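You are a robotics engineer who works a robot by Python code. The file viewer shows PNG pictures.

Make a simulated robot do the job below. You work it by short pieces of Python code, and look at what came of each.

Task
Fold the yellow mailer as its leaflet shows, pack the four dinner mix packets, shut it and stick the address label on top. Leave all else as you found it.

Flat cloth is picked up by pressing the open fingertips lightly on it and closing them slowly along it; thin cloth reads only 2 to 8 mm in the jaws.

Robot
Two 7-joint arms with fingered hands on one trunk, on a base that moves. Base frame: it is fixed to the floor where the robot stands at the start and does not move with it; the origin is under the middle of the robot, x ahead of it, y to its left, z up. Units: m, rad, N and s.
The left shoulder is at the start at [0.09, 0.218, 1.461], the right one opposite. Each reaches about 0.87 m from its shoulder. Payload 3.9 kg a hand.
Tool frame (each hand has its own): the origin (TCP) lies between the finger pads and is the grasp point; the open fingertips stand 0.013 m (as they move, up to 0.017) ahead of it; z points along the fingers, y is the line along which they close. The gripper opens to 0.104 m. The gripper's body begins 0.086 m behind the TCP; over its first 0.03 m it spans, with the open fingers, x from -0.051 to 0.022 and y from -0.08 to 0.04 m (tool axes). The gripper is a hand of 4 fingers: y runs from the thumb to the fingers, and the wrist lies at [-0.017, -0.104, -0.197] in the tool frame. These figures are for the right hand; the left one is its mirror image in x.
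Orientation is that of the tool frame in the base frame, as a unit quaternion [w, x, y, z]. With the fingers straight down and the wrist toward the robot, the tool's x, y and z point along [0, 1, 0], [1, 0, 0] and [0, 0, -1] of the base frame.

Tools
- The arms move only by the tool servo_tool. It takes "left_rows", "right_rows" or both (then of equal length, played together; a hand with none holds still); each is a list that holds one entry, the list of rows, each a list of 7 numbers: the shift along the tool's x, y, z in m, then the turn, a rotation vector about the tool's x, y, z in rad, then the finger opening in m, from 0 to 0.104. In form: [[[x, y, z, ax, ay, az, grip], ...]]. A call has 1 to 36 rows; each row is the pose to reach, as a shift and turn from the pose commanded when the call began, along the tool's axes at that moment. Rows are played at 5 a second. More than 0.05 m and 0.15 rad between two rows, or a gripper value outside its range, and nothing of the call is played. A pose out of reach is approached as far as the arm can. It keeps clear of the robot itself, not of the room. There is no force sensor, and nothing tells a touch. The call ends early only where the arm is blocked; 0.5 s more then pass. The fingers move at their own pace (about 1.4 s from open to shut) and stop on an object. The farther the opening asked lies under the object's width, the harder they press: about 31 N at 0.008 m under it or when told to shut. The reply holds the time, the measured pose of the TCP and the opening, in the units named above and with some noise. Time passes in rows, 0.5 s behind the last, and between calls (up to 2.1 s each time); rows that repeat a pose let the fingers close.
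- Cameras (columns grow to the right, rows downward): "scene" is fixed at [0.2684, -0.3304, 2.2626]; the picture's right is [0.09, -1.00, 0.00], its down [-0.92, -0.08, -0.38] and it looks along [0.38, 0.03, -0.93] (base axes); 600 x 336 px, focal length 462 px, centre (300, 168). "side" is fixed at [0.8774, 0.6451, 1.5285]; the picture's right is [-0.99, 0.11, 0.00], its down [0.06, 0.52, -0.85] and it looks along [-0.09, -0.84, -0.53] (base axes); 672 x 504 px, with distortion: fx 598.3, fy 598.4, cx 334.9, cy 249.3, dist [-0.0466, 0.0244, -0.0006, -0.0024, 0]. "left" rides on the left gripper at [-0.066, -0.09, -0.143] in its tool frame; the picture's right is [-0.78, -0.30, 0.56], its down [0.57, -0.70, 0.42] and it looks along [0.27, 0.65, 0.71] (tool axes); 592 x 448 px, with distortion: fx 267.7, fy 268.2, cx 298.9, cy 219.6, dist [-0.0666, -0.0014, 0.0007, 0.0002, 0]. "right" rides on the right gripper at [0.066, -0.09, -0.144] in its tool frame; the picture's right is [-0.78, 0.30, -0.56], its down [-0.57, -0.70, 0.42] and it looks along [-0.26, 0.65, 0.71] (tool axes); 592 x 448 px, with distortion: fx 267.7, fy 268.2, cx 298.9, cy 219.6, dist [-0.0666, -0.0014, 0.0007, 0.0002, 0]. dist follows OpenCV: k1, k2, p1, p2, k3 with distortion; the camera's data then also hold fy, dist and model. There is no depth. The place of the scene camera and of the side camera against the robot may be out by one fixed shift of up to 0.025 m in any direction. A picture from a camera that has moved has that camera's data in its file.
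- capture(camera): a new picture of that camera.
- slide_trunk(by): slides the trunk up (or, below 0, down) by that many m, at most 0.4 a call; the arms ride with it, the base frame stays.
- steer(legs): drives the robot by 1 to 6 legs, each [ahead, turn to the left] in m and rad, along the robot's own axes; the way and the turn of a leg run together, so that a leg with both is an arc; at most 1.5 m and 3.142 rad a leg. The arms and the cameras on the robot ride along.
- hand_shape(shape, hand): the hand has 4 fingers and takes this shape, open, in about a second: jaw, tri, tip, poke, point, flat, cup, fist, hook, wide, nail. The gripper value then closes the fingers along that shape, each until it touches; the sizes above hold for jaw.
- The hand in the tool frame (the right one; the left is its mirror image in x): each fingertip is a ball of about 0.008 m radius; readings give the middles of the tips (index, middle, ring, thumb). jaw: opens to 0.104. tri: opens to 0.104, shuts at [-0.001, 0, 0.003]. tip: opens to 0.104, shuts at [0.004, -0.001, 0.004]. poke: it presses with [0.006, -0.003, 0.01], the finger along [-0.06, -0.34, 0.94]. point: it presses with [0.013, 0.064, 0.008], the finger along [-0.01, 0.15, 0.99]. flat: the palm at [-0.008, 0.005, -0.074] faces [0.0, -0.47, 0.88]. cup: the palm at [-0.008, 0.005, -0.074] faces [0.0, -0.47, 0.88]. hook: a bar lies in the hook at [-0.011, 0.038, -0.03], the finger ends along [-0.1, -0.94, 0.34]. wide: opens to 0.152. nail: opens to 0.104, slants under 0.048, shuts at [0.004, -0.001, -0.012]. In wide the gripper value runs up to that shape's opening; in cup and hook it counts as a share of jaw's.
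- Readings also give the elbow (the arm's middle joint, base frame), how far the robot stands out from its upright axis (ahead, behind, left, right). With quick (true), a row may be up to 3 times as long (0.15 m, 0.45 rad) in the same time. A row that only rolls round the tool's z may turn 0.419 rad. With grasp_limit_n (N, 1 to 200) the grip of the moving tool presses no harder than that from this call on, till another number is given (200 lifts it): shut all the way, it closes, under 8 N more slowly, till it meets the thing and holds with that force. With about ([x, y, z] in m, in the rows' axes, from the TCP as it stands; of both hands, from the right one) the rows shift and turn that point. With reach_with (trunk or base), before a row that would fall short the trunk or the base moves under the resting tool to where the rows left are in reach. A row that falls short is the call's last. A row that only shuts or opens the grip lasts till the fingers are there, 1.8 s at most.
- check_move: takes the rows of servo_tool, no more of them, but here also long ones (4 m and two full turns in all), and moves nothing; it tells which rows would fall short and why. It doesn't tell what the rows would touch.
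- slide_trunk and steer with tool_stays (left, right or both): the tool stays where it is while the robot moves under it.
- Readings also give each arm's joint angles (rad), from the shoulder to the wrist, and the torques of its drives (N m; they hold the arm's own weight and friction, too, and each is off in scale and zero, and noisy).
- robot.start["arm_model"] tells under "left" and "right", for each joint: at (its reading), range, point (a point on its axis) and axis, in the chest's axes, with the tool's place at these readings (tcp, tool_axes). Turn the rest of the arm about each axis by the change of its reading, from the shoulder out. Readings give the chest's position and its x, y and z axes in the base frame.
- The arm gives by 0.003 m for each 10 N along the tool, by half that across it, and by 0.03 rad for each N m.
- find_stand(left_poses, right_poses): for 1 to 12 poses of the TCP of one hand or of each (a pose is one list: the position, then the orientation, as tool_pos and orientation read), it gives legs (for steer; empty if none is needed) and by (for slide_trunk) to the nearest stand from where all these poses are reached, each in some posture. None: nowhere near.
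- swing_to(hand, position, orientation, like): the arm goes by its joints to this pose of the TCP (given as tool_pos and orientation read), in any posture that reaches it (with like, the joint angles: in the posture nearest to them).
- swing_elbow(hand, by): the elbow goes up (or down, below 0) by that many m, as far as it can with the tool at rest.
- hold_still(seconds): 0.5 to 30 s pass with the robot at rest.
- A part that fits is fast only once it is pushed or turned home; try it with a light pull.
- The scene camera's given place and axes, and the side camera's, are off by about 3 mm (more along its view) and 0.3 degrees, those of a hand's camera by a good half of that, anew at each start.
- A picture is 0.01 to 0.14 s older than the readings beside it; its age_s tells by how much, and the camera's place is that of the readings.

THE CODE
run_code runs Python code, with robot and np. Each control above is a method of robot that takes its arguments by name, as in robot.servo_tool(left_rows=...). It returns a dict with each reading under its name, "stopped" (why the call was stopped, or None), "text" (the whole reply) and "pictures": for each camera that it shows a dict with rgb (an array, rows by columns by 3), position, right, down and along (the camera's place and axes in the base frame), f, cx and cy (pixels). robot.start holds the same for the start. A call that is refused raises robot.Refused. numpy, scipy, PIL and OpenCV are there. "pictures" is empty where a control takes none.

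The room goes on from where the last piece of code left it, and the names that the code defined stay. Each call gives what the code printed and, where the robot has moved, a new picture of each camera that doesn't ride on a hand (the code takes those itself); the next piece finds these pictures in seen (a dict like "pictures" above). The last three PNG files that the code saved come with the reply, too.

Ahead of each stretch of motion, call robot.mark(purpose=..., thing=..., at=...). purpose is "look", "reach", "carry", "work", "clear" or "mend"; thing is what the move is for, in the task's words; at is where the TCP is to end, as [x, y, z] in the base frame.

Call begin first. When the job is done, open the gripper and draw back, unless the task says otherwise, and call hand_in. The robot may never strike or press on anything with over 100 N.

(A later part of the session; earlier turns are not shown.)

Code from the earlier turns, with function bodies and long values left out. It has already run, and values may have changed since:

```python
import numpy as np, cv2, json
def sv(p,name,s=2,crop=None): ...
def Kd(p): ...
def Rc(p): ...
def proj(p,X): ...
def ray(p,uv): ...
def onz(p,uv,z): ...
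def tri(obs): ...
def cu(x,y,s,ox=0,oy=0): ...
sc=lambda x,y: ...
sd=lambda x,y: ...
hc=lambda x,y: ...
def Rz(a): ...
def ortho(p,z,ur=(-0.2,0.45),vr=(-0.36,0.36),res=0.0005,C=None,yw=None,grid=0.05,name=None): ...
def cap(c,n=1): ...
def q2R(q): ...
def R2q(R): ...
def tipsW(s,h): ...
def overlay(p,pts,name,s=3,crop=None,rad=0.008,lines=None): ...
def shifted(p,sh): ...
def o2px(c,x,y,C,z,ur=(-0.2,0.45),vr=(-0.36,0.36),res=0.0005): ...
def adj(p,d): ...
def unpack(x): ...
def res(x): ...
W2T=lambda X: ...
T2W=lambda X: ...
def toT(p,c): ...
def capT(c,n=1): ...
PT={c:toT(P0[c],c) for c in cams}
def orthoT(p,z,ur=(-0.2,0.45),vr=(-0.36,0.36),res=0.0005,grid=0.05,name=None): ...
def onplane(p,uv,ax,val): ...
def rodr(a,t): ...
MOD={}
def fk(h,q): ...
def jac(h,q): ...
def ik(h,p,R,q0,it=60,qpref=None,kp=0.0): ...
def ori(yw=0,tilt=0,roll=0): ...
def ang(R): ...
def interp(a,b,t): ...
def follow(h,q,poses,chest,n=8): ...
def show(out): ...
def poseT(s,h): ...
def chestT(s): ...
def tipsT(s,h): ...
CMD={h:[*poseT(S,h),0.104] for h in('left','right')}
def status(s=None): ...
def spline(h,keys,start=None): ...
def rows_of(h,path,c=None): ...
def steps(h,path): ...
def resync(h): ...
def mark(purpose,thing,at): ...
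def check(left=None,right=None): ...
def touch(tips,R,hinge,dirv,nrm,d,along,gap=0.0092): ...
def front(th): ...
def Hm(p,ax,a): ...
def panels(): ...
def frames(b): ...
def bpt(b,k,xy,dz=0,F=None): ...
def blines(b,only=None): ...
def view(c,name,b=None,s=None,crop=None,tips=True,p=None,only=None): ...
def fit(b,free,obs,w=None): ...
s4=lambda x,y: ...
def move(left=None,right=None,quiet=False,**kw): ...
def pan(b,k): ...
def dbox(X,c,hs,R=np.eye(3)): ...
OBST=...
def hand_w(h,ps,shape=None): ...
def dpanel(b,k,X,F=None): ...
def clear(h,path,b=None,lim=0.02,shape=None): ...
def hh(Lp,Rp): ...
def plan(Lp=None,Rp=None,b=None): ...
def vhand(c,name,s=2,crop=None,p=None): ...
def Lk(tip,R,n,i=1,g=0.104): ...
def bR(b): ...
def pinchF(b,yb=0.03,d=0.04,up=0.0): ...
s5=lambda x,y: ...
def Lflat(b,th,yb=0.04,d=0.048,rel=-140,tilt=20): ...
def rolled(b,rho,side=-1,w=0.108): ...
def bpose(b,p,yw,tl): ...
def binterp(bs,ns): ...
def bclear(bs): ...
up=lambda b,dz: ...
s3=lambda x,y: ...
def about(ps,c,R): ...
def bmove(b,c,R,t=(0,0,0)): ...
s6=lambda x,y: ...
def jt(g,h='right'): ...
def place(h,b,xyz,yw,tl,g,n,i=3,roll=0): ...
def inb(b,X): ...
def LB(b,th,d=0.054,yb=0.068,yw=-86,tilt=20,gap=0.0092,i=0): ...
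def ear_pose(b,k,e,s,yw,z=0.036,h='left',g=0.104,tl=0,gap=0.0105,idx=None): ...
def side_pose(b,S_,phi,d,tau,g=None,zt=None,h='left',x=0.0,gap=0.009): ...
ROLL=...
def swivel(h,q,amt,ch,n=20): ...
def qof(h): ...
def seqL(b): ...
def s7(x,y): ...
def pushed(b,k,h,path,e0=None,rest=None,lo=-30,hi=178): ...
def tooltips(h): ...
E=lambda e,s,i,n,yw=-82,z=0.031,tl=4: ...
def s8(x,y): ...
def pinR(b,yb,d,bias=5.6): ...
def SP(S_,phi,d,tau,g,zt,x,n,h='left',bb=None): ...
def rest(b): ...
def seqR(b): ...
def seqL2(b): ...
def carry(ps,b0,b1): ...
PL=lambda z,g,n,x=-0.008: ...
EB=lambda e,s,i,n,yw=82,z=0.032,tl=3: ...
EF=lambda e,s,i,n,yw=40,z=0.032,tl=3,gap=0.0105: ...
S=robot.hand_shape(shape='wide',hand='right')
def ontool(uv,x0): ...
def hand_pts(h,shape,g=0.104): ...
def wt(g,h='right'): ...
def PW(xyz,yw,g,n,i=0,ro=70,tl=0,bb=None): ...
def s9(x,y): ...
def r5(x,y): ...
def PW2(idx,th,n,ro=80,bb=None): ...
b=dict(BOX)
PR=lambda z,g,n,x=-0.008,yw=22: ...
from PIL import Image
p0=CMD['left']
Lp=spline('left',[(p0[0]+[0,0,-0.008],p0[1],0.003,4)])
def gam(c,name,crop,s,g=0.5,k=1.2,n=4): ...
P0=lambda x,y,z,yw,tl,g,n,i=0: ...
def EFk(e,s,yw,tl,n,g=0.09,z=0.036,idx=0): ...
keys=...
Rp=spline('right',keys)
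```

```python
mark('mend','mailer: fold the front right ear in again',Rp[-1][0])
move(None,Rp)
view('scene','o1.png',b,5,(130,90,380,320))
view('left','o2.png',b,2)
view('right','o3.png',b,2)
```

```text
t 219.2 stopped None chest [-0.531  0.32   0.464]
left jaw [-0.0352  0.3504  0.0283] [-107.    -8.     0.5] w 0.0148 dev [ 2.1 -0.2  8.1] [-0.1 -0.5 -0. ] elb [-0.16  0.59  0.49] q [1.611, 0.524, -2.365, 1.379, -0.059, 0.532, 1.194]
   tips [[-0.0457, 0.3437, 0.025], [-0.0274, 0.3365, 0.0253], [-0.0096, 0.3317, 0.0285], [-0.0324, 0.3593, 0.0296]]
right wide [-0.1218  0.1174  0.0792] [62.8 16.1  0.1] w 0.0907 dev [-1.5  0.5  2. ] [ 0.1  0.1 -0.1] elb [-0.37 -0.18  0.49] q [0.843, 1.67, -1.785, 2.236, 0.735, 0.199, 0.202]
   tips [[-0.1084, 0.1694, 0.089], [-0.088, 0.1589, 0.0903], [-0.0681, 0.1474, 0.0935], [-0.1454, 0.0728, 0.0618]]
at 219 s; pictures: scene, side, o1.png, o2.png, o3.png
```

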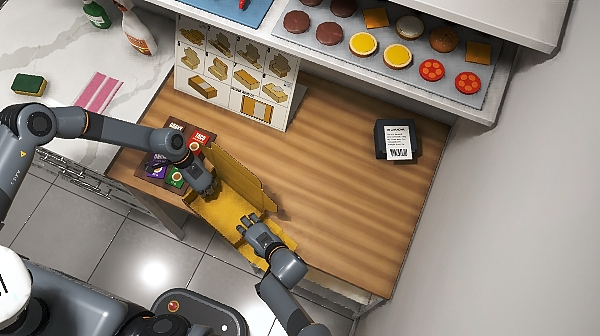

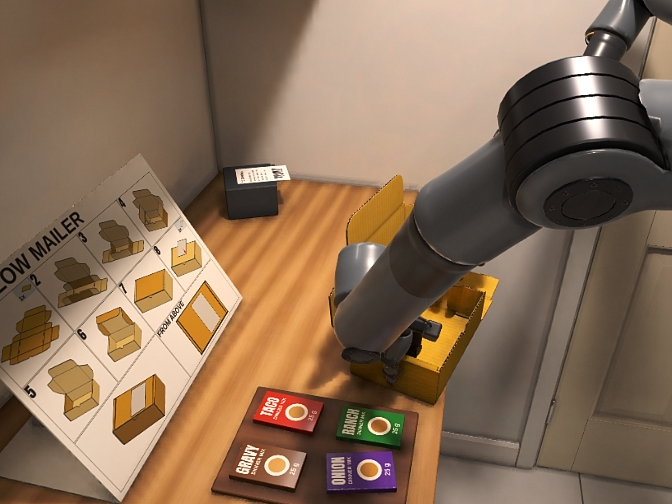

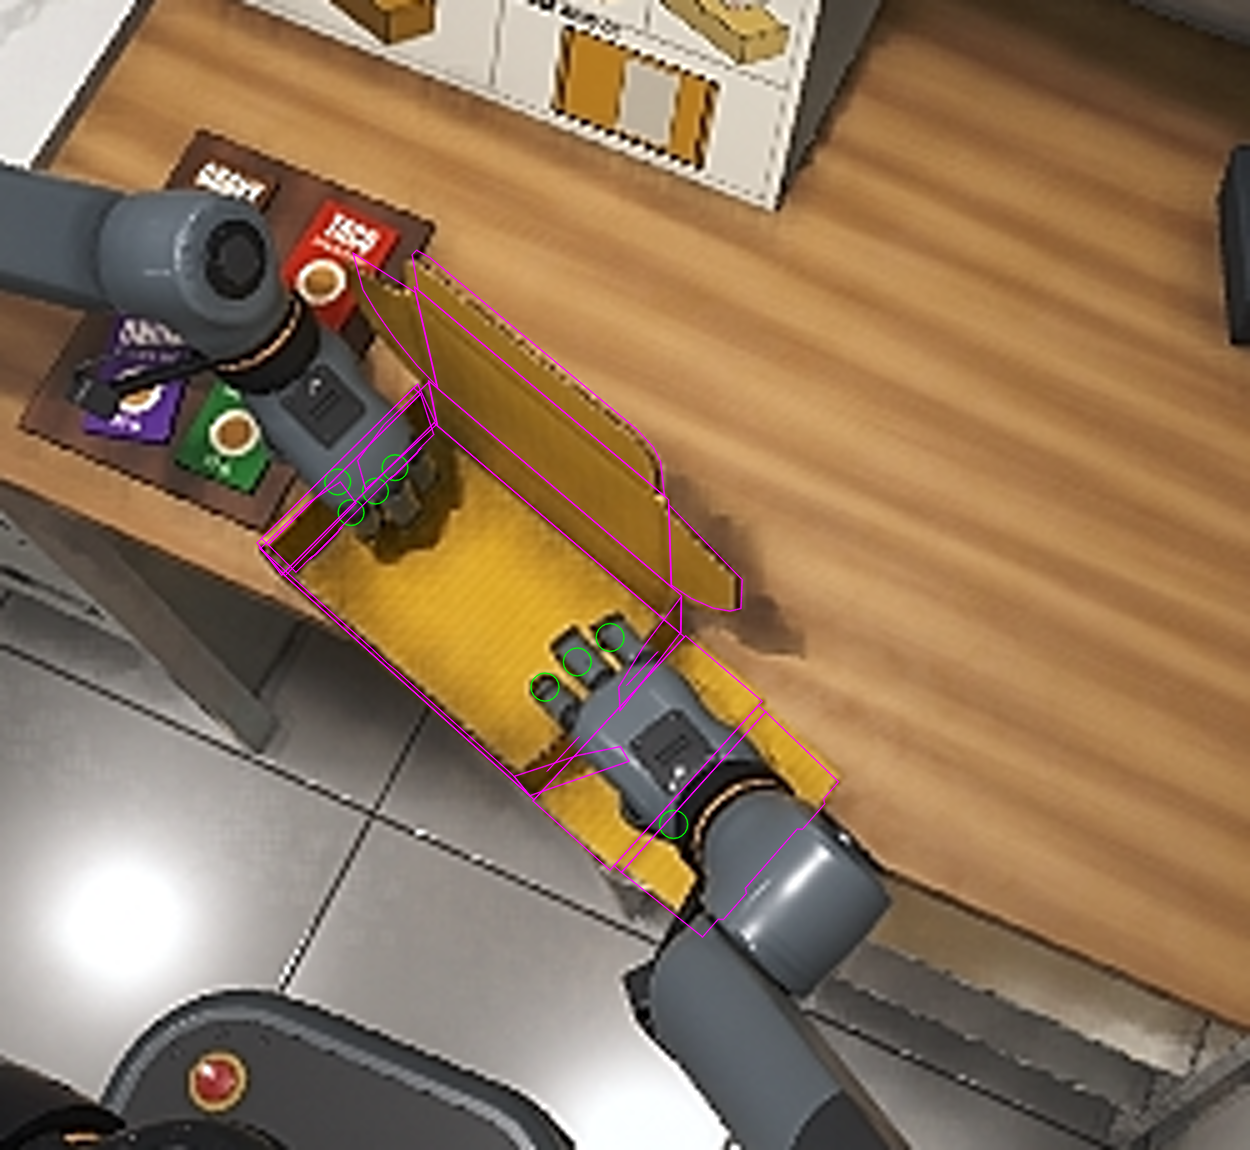

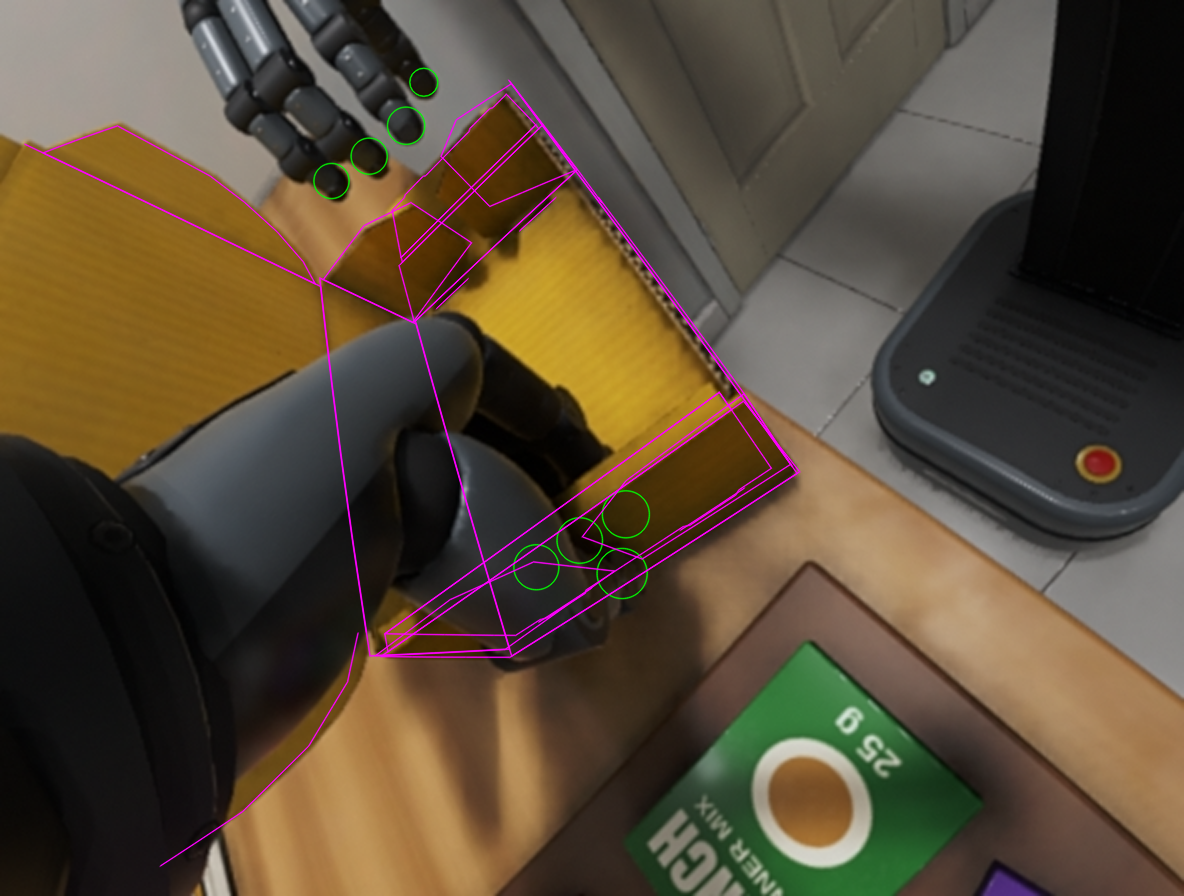

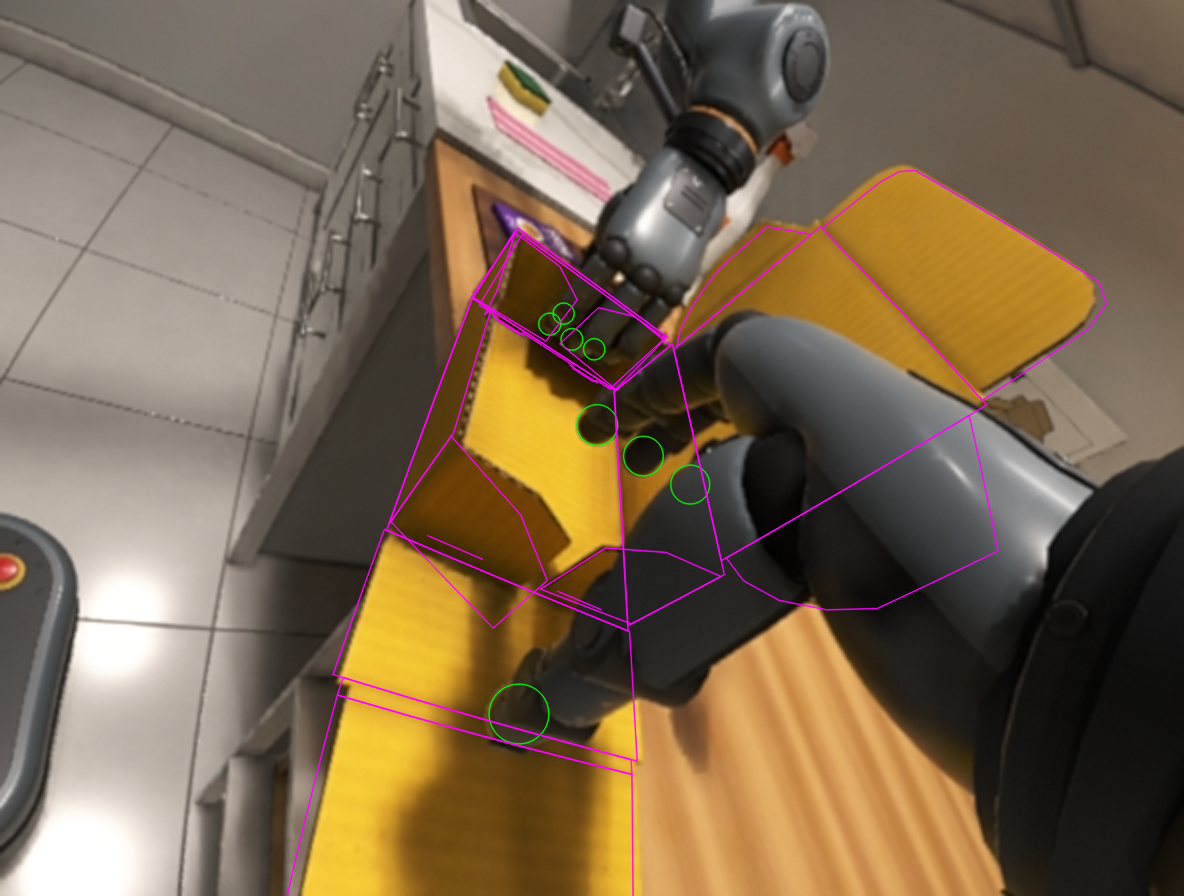

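```python
fit(b,['F','eFR'],[('right','eFR',(-0.111,-0.167),hc(570,541)),('right','eFR',(-0.1245,-0.143),hc(538,494)),('right','F',(-0.129,-0.105),hc(460,441))])
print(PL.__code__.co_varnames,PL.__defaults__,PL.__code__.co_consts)
print(ROLL)
print(OBST)
RK=[(-10,0,.05,66,.104,None),(5,2,.05,66,.104,None),(25,6,.05,66,.104,None),(48,9,.05,66,.104,None),(70,10,.05,65,.104,None),(89,14,.052,62,.1,None),(91,38,.051,56,.092,None),(91,64,.049,46,.078,None),(90,92,.047,None,None,.034),(90,120,.046,None,None,.034),(92,146,.043,None,None,.033),(91,163,.043,None,None,.028),(90,178,.043,None,None,.024)]
for k in RK:
    key,bb=SP(*k,-0.03,1,h='right'); print(k,key[0].round(3),ang(key[1]),round(key[2],3),(key[0]+jt(key[2])@key[1].T).round(3).tolist()); clear('right',[key[:3]],bb,0.008)
```

```text
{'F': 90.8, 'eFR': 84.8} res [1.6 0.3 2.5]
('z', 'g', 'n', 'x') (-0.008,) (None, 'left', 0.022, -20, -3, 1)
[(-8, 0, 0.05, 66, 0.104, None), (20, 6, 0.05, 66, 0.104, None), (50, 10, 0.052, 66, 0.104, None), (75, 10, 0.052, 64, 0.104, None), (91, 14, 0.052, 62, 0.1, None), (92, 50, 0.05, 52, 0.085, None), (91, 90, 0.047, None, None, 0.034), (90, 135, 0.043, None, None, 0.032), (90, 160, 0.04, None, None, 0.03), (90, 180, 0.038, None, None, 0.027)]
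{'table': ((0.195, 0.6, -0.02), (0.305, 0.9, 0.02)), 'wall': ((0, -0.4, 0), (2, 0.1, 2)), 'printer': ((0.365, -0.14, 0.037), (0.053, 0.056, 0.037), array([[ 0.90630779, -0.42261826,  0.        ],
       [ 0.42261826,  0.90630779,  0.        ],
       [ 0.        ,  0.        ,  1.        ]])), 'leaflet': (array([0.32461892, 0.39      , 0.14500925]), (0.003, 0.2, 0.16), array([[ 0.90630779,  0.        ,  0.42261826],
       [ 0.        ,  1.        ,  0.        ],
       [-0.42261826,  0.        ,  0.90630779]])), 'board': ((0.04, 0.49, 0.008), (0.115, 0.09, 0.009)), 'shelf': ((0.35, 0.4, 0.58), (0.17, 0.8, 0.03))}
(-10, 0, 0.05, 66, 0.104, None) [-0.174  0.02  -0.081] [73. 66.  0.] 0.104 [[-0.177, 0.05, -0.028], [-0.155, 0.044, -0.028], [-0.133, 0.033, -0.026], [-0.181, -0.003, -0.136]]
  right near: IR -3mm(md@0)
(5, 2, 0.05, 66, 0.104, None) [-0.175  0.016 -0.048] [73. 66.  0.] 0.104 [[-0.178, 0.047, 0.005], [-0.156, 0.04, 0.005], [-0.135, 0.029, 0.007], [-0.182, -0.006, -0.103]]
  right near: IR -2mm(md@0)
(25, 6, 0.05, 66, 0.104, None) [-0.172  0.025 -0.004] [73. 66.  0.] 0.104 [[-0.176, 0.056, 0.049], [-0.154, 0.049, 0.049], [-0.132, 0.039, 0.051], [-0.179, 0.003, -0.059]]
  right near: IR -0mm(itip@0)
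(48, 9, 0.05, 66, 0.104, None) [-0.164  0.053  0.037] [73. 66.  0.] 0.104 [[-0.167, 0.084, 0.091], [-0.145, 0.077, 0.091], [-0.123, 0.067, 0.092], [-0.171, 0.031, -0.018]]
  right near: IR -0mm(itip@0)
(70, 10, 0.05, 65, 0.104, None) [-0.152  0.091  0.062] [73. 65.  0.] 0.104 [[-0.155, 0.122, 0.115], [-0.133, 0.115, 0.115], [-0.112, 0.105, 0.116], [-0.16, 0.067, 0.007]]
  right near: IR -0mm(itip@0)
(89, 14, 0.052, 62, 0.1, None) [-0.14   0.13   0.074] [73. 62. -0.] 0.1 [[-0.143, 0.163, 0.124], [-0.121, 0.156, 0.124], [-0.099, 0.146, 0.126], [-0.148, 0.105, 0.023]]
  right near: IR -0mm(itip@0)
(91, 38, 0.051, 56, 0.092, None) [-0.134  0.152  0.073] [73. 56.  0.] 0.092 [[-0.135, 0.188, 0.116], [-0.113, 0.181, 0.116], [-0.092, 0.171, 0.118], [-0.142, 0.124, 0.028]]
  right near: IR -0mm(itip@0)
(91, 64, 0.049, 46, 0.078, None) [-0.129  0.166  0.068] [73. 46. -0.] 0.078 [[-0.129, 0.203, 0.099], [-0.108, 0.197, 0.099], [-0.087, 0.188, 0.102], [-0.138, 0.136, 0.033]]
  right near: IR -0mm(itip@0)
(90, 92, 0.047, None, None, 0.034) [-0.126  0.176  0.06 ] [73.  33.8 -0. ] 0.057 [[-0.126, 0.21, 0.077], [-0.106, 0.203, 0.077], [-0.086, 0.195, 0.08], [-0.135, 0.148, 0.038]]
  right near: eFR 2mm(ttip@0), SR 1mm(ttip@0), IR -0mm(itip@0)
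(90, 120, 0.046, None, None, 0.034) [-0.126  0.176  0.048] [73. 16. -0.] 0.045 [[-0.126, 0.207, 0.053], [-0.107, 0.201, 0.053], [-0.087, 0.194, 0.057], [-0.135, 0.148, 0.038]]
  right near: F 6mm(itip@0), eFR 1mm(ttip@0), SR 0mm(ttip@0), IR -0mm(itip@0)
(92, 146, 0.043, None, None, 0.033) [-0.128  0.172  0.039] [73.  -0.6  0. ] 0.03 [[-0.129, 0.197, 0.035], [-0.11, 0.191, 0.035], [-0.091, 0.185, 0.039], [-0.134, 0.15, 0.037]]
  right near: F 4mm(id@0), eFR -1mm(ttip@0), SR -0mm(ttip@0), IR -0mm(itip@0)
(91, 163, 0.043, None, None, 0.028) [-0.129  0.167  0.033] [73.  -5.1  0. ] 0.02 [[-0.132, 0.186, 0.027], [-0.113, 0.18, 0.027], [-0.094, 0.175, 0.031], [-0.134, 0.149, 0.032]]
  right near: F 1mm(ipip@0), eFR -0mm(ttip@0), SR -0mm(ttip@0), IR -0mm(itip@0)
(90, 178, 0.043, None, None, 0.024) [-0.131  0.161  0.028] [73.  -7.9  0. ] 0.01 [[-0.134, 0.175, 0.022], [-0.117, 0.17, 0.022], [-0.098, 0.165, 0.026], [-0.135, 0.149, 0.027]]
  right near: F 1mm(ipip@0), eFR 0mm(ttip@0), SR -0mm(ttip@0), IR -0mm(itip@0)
at 219 s; pictures: none, as the robot has not moved
```

```python
P1=lambda x,y,z,yw,tl,g,n: place('right',b,(x,y,z),yw,tl,g,n,1)
appr=[P1(-0.02,-0.19,0.085,86,34,0.1,5),P1(-0.03,-0.262,0.04,89,54,0.104,5),P1(-0.034,-0.262,-0.022,90,64,0.104,4),SP(-10,0,.05,66,.104,None,-0.03,3,h='right')[0]]
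xs=[-0.03,-0.03,-0.026,-0.02,-0.014,-0.01,-0.008,-0.006,-0.004,-0.002,0,0]; ns=[2,3,3,3,3,3,3,4,4,4,4,4]
roll=[SP(*k,x,n,h='right') for k,x,n in zip(RK[1:],xs,ns)]
Rall=spline('right',appr+[r[0] for r in roll])
print(steps('right',Rall))
cp,cR=chestT(S)
for dz in (0,-0.05,-0.1):
    q=np.array(S['right_joint angles']); o=follow('right',q,[CMD['right'][:2]]+[x[:2] for x in Rall],(cp+[0,0,dz],cR),2)
    print('dz',dz,'err',max(x['e'] for x in o)); show(o[::5])
print(MOD['right']['rg'].round(2).tolist())
Ra=spline('right',appr); plan(None,Ra,b)
```

```text
(np.float64(0.026068938332288294), 0.08744603559758744)
dz 0 err 0.029615666355660982
  q [ 0.86  1.66 -1.8   2.22  0.72  0.21  0.22] err 0.000 elb [-0.36 -0.18  0.49] wr [-0.18 -0.03  0.24] ymin -0.18 marg 0.30 j4
  q [ 0.75  1.62 -1.98  1.83  0.54  0.97  0.2 ] err 0.000 elb [-0.37 -0.18  0.48] wr [-0.22 -0.16  0.16] ymin -0.19 marg 0.58 j3
  q [ 0.48  1.16 -2.    1.07  0.66  1.69  0.15] err 0.000 elb [-0.35 -0.15  0.35] wr [-0.24 -0.24  0.02] ymin -0.24 marg 0.32 j6
  q [ 0.32  0.7  -2.03  0.42  0.88  1.96  0.26] err 0.030 elb [-0.37 -0.06  0.24] wr [-0.25 -0.21 -0.06] ymin -0.22 marg 0.04 j6
  q [ 0.3   0.77 -1.74  0.53  0.61  1.94  0.31] err 0.003 elb [-0.36 -0.07  0.25] wr [-0.22 -0.2  -0.05] ymin -0.20 marg 0.07 j6
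  q [ 0.37  1.16 -1.64  1.23  0.52  1.63  0.23] err 0.000 elb [-0.36 -0.15  0.34] wr [-0.21 -0.16  0.02] ymin -0.17 marg 0.38 j6
  q [ 0.44  1.26 -1.6   1.53  0.53  1.36  0.23] err 0.000 elb [-0.35 -0.16  0.37] wr [-0.18 -0.1   0.07] ymin -0.16 marg 0.65 j6
  q [ 0.51  1.32 -1.59  1.7   0.52  1.05  0.25] err 0.000 elb [-0.35 -0.16  0.39] wr [-0.16 -0.06  0.11] ymin -0.16 marg 0.81 j4
  q [ 0.61  1.39 -1.61  1.87  0.47  0.67  0.32] err 0.000 elb [-0.34 -0.17  0.41] wr [-0.15 -0.03  0.16] ymin -0.17 marg 0.64 j4
  q [ 0.88  1.42 -1.8   1.99  0.28  0.27  0.6 ] err 0.000 elb [-0.31 -0.16  0.45] wr [-0.13  0.02  0.21] ymin -0.16 marg 0.52 j4
  q [ 1.4   1.27 -2.3   2.01  0.19  0.04  0.91] err 0.000 elb [-0.25 -0.12  0.5 ] wr [-0.11  0.06  0.24] ymin -0.12 marg 0.26 j3
  q [ 1.51  1.2  -2.42  2.    0.22  0.01  0.95] err 0.000 elb [-0.23 -0.1   0.51] wr [-0.11  0.07  0.24] ymin -0.10 marg 0.15 j3
dz -0.05 err 9.689683374149627e-05
  q [ 1.08  1.78 -1.98  2.29  0.45  0.23  0.52] err 0.000 elb [-0.38 -0.18  0.48] wr [-0.18 -0.03  0.24] ymin -0.18 marg 0.23 j4
  q [ 0.9   1.77 -2.08  1.95  0.47  0.95  0.28] err 0.000 elb [-0.39 -0.18  0.46] wr [-0.22 -0.16  0.16] ymin -0.19 marg 0.49 j3
  q [ 0.63  1.35 -2.11  1.32  0.65  1.64  0.13] err 0.000 elb [-0.34 -0.16  0.35] wr [-0.24 -0.24  0.02] ymin -0.24 marg 0.37 j6
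  q [ 0.32  0.81 -1.85  0.54  0.69  1.98  0.29] err 0.000 elb [-0.36 -0.08  0.21] wr [-0.23 -0.22 -0.09] ymin -0.23 marg 0.03 j6
  q [ 0.4   1.09 -1.8   1.04  0.6   1.78  0.2 ] err 0.000 elb [-0.35 -0.13  0.27] wr [-0.22 -0.2  -0.05] ymin -0.20 marg 0.22 j6
  q [ 0.49  1.34 -1.76  1.48  0.56  1.58  0.19] err 0.000 elb [-0.36 -0.17  0.34] wr [-0.21 -0.16  0.02] ymin -0.18 marg 0.43 j6
  q [ 0.58  1.42 -1.72  1.73  0.59  1.32  0.2 ] err 0.000 elb [-0.35 -0.17  0.37] wr [-0.18 -0.1   0.07] ymin -0.17 marg 0.68 j6
  q [ 0.66  1.46 -1.7   1.88  0.59  1.02  0.23] err 0.000 elb [-0.35 -0.17  0.38] wr [-0.16 -0.06  0.11] ymin -0.17 marg 0.63 j4
  q [ 0.77  1.52 -1.72  2.02  0.53  0.65  0.33] err 0.000 elb [-0.34 -0.17  0.41] wr [-0.15 -0.03  0.16] ymin -0.17 marg 0.49 j4
  q [ 1.08  1.53 -1.93  2.1   0.24  0.27  0.7 ] err 0.000 elb [-0.32 -0.16  0.44] wr [-0.13  0.02  0.21] ymin -0.17 marg 0.41 j4
  q [ 1.65  1.33 -2.47  2.09  0.06  0.1   1.11] err 0.000 elb [-0.26 -0.12  0.5 ] wr [-0.11  0.06  0.24] ymin -0.12 marg 0.09 j3
  q [ 1.71  1.26 -2.54  2.03 -0.18  0.12  1.41] err 0.000 elb [-0.24 -0.1   0.51] wr [-0.11  0.07  0.24] ymin -0.10 marg 0.03 j3
dz -0.1 err 9.85965550127057e-05
  q [ 1.27  1.9  -2.08  2.3   0.05  0.3   0.96] err 0.000 elb [-0.41 -0.18  0.45] wr [-0.18 -0.03  0.24] ymin -0.18 marg 0.21 j4
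  q [ 1.14  1.92 -2.24  2.04  0.35  0.94  0.42] err 0.000 elb [-0.42 -0.18  0.44] wr [-0.22 -0.16  0.16] ymin -0.19 marg 0.33 j3
  q [ 0.85  1.49 -2.3   1.52  0.64  1.62  0.12] err 0.000 elb [-0.34 -0.17  0.35] wr [-0.24 -0.24  0.02] ymin -0.24 marg 0.27 j3
  q [ 0.6   1.08 -2.23  1.07  0.82  1.91  0.08] err 0.000 elb [-0.32 -0.13  0.24] wr [-0.23 -0.22 -0.09] ymin -0.23 marg 0.10 j6
  q [ 0.73  1.23 -2.23  1.34  0.76  1.8   0.06] err 0.000 elb [-0.31 -0.15  0.29] wr [-0.22 -0.2  -0.05] ymin -0.20 marg 0.21 j6
  q [ 0.91  1.45 -2.24  1.68  0.69  1.62  0.1 ] err 0.000 elb [-0.33 -0.17  0.35] wr [-0.21 -0.16  0.02] ymin -0.18 marg 0.33 j3
  q [ 1.04  1.52 -2.2   1.9   0.72  1.37  0.13] err 0.000 elb [-0.33 -0.17  0.38] wr [-0.18 -0.1   0.07] ymin -0.17 marg 0.37 j3
  q [ 1.15  1.56 -2.19  2.04  0.73  1.06  0.17] err 0.000 elb [-0.33 -0.17  0.4 ] wr [-0.16 -0.06  0.11] ymin -0.17 marg 0.38 j3
  q [ 1.28  1.62 -2.2   2.16  0.66  0.68  0.28] err 0.000 elb [-0.34 -0.17  0.42] wr [-0.15 -0.03  0.16] ymin -0.17 marg 0.35 j4
  q [ 1.56  1.6  -2.36  2.22  0.38  0.3   0.66] err 0.000 elb [-0.32 -0.16  0.44] wr [-0.13  0.02  0.21] ymin -0.16 marg 0.21 j3
  q [ 1.83  1.41 -2.54  2.1  -0.35  0.22  1.56] err 0.000 elb [-0.28 -0.12  0.48] wr [-0.11  0.06  0.24] ymin -0.12 marg 0.03 j3
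  q [ 1.85  1.36 -2.54  2.04 -0.57  0.26  1.82] err 0.000 elb [-0.27 -0.11  0.48] wr [-0.11  0.07  0.24] ymin -0.11 marg 0.03 j3
[[-1.15, 2.97], [-0.4, 2.57], [-2.57, 2.57], [0.03, 2.51], [-2.86, 2.86], [-2.01, 2.01], [-3.0, 3.0]]
right n 17 steps [0.026 0.087]
  err 0.031 ymin -0.24 marg 0.07
  q [ 0.35  0.67 -2.07  0.44  0.91  1.94  0.24] err 0.028 elb [-0.36 -0.05  0.23] wr [-0.24 -0.19 -0.07] ymin -0.19 marg 0.07 j6
right hand would fall short: row 13, 14, 15, 16, 17 (row 13: joint 6 at its end (1 is at the shoulder); short by 0.016 m and 0.035 rad; the last pose is in reach with the trunk moved by -0.1 m; with reach_with the robot looks for a place from which the rows are in reach)
right 
  right near: wall 6mm(wrist@10), IR 9mm(md@16), table 15mm(rtip@16)
  hand-hand (np.float64(0.141), 'ipip', 'itip', 0)
at 219 s; pictures: scene, side
```

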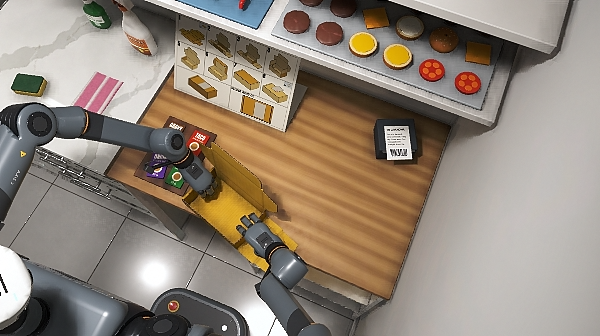

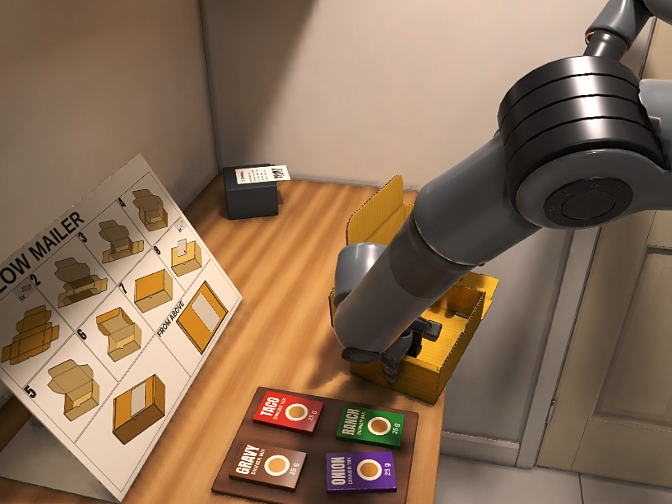

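```python
q0=np.array(S['right_joint angles'])
for dz in (0,-0.05):
  for yw in (30,45,60,75):
    for tl in (54,60,66):
        ks=[P1(-0.03,-0.19,0.085,(80+yw)/2,34,0.1,5),P1(-0.07,-0.255,0.04,yw,tl-10,0.09,5),P1(-0.075,-0.25,-0.02,yw,tl,0.08,4),P1(-0.045,-0.222,-0.022,yw,tl,0.08,3)]
        P_=spline('right',ks); o=follow('right',q0,[CMD['right'][:2]]+[x[:2] for x in P_],(cp+[0,0,dz],cR),2)
        print(dz,yw,tl,'err %.3f marg %.2f'%(max(x['e'] for x in o),min(x['marg'].min() for x in o)),'ymin %.2f'%min(x['ymin'] for x in o),o[-1]['q'].round(2),o[-1]['P'][5].round(2))
for g in (0.104,0.08,0.06,0.04): print(g,[(n,p.round(3).tolist(),r) for n,p,r in hand_pts('right','jaw',g) if n[0]=='m'])
```

```text
0 30 54 err 0.000 marg 0.21 ymin -0.19 [ 0.11  1.07 -1.65  1.7   1.49  1.48 -0.62] [-0.41 -0.01 -0.03]
0 30 60 err 0.000 marg 0.20 ymin -0.19 [ 0.09  0.98 -1.64  1.56  1.42  1.58 -0.57] [-0.41 -0.01 -0.05]
0 30 66 err 0.000 marg 0.20 ymin -0.19 [ 0.08  0.89 -1.62  1.41  1.37  1.67 -0.51] [-0.41 -0.01 -0.08]
0 45 54 err 0.000 marg 0.26 ymin -0.19 [ 0.19  1.13 -1.75  1.59  1.29  1.43 -0.43] [-0.39 -0.07 -0.03]
0 45 60 err 0.000 marg 0.26 ymin -0.19 [ 0.17  1.03 -1.74  1.45  1.24  1.54 -0.38] [-0.39 -0.07 -0.05]
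0 45 66 err 0.000 marg 0.26 ymin -0.19 [ 0.15  0.92 -1.72  1.29  1.21  1.66 -0.33] [-0.38 -0.07 -0.08]
0 60 54 err 0.000 marg 0.29 ymin -0.19 [ 0.28  1.13 -1.84  1.43  1.07  1.43 -0.22] [-0.35 -0.13 -0.03]
0 60 60 err 0.000 marg 0.29 ymin -0.19 [ 0.25  1.03 -1.83  1.28  1.06  1.56 -0.18] [-0.35 -0.13 -0.05]
0 60 66 err 0.000 marg 0.24 ymin -0.19 [ 0.23  0.91 -1.81  1.1   1.05  1.7  -0.13] [-0.34 -0.12 -0.08]
0 75 54 err 0.000 marg 0.30 ymin -0.19 [ 0.37  1.08 -1.92  1.21  0.87  1.51 -0.03] [-0.3  -0.17 -0.03]
0 75 60 err 0.000 marg 0.30 ymin -0.19 [ 0.33  0.96 -1.91  1.03  0.89  1.65  0.  ] [-0.3  -0.17 -0.05]
0 75 66 err 0.000 marg 0.15 ymin -0.19 [ 0.29  0.81 -1.9   0.81  0.92  1.81  0.06] [-0.29 -0.16 -0.08]
-0.05 30 54 err 0.000 marg 0.08 ymin -0.19 [ 0.4   1.19 -1.98  1.93  1.62  1.63 -0.69] [-0.41 -0.01 -0.03]
-0.05 30 60 err 0.000 marg 0.07 ymin -0.19 [ 0.36  1.11 -1.96  1.81  1.56  1.72 -0.66] [-0.41 -0.01 -0.05]
-0.05 30 66 err 0.000 marg 0.07 ymin -0.19 [ 0.33  1.03 -1.94  1.69  1.51  1.81 -0.63] [-0.41 -0.01 -0.08]
-0.05 45 54 err 0.000 marg 0.15 ymin -0.19 [ 0.45  1.25 -2.04  1.83  1.39  1.52 -0.51] [-0.39 -0.07 -0.03]
-0.05 45 60 err 0.000 marg 0.14 ymin -0.19 [ 0.41  1.17 -2.02  1.71  1.36  1.63 -0.48] [-0.39 -0.07 -0.05]
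-0.05 45 66 err 0.000 marg 0.14 ymin -0.19 [ 0.37  1.08 -2.    1.58  1.33  1.74 -0.45] [-0.38 -0.07 -0.08]
-0.05 60 54 err 0.000 marg 0.20 ymin -0.19 [ 0.49  1.28 -2.07  1.68  1.15  1.46 -0.31] [-0.35 -0.13 -0.03]
-0.05 60 60 err 0.000 marg 0.20 ymin -0.19 [ 0.45  1.19 -2.05  1.56  1.14  1.59 -0.29] [-0.35 -0.13 -0.05]
-0.05 60 66 err 0.000 marg 0.20 ymin -0.19 [ 0.41  1.09 -2.03  1.43  1.13  1.71 -0.26] [-0.34 -0.12 -0.08]
-0.05 75 54 err 0.000 marg 0.23 ymin -0.20 [ 0.54  1.25 -2.08  1.48  0.91  1.48 -0.11] [-0.3  -0.17 -0.03]
-0.05 75 60 err 0.000 marg 0.23 ymin -0.19 [ 0.49  1.15 -2.07  1.35  0.93  1.62 -0.09] [-0.3  -0.17 -0.05]
-0.05 75 66 err 0.000 marg 0.20 ymin -0.19 [ 0.45  1.05 -2.05  1.22  0.94  1.75 -0.07] [-0.29 -0.16 -0.08]
0.104 [('mtip', [-0.011, 0.06, 0.004], 0.008), ('md', [-0.011, 0.061, -0.02], 0.009), ('mpip', [-0.011, 0.062, -0.044], 0.0105), ('mp', [-0.011, 0.045, -0.061], 0.0095), ('mmcp', [-0.011, 0.028, -0.078], 0.012)]
0.08 [('mtip', [-0.011, 0.048, 0.004], 0.008), ('md', [-0.011, 0.053, -0.019], 0.009), ('mpip', [-0.011, 0.057, -0.042], 0.0105), ('mp', [-0.011, 0.043, -0.06], 0.0095), ('mmcp', [-0.011, 0.028, -0.078], 0.012)]
0.06 [('mtip', [-0.011, 0.038, 0.004], 0.008), ('md', [-0.011, 0.046, -0.018], 0.009), ('mpip', [-0.011, 0.054, -0.041], 0.0105), ('mp', [-0.011, 0.041, -0.059], 0.0095), ('mmcp', [-0.011, 0.028, -0.078], 0.012)]
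0.04 [('mtip', [-0.011, 0.028, 0.004], 0.008), ('md', [-0.011, 0.039, -0.018], 0.009), ('mpip', [-0.011, 0.05, -0.039], 0.0105), ('mp', [-0.011, 0.039, -0.059], 0.0095), ('mmcp', [-0.011, 0.028, -0.078], 0.012)]
at 219 s; pictures: none, as the robot has not moved
```

```python
p0=CMD['left']; Yb=bR(b)[:,1]
Lp=spline('left',[(p0[0]+[0,0,0.008],p0[1],0.012,2),(p0[0]+[0,0,0.022]-0.008*Yb,Rz(np.radians(b['yaw']))@ori(-88,-5),0.04,3)])
plan(Lp,None,b)
mark('clear','mailer: let go of the left wall',Lp[-1][0])
move(Lp)
view('scene','o1.png',b,5,(130,90,380,320))
view('left','o2.png',b,2)
gam('right','o3.png',(220,90,360,220),7)
```

```text
left n 5 steps [0.007 0.03 ]
  err 0.000 ymin 0.39 marg 0.20
  q [ 1.61  0.56 -2.33  1.42 -0.04  0.53  1.2 ] err 0.000 elb [-0.17  0.61  0.49] wr [-0.    0.42  0.25] ymin 0.39 marg 0.24 j3
every row is in reach
left 
  left near: table 10mm(itip@0), base 6mm(itip@0), eFL 2mm(ttip@0), eBL 2mm(mtip@0), SL -1mm(ttip@0), rL 13mm(td@4), IL -1mm(itip@0)
  hand-hand (np.float64(0.115), 'ipip', 'itip', 4)
t 220.7 stopped None chest [-0.529  0.318  0.464]
left jaw [-0.0391  0.3417  0.0435] [-1.053e+02 -5.100e+00  1.000e-01] w 0.0359 dev [ 0.5 -1.2  1.3] [ 0.  -0.1 -0.2] elb [-0.16  0.61  0.49] q [1.614, 0.571, -2.33, 1.431, -0.045, 0.525, 1.197]
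   tips [[-0.0546, 0.318, 0.0359], [-0.0352, 0.3137, 0.0385], [-0.0146, 0.3093, 0.0412], [-0.0311, 0.3693, 0.0438]]
right wide [-0.1204  0.117   0.0782] [62.9 16.   0.2] w 0.0907 dev [-0.1  0.1  1. ] [ 0.1  0.1 -0. ] elb [-0.37 -0.18  0.49] q [0.846, 1.672, -1.787, 2.234, 0.731, 0.199, 0.208]
   tips [[-0.1071, 0.1691, 0.088], [-0.0866, 0.1586, 0.0893], [-0.0667, 0.1472, 0.0924], [-0.144, 0.0724, 0.0608]]
at 221 s; pictures: scene, side, o1.png, o2.png, o3.png
```

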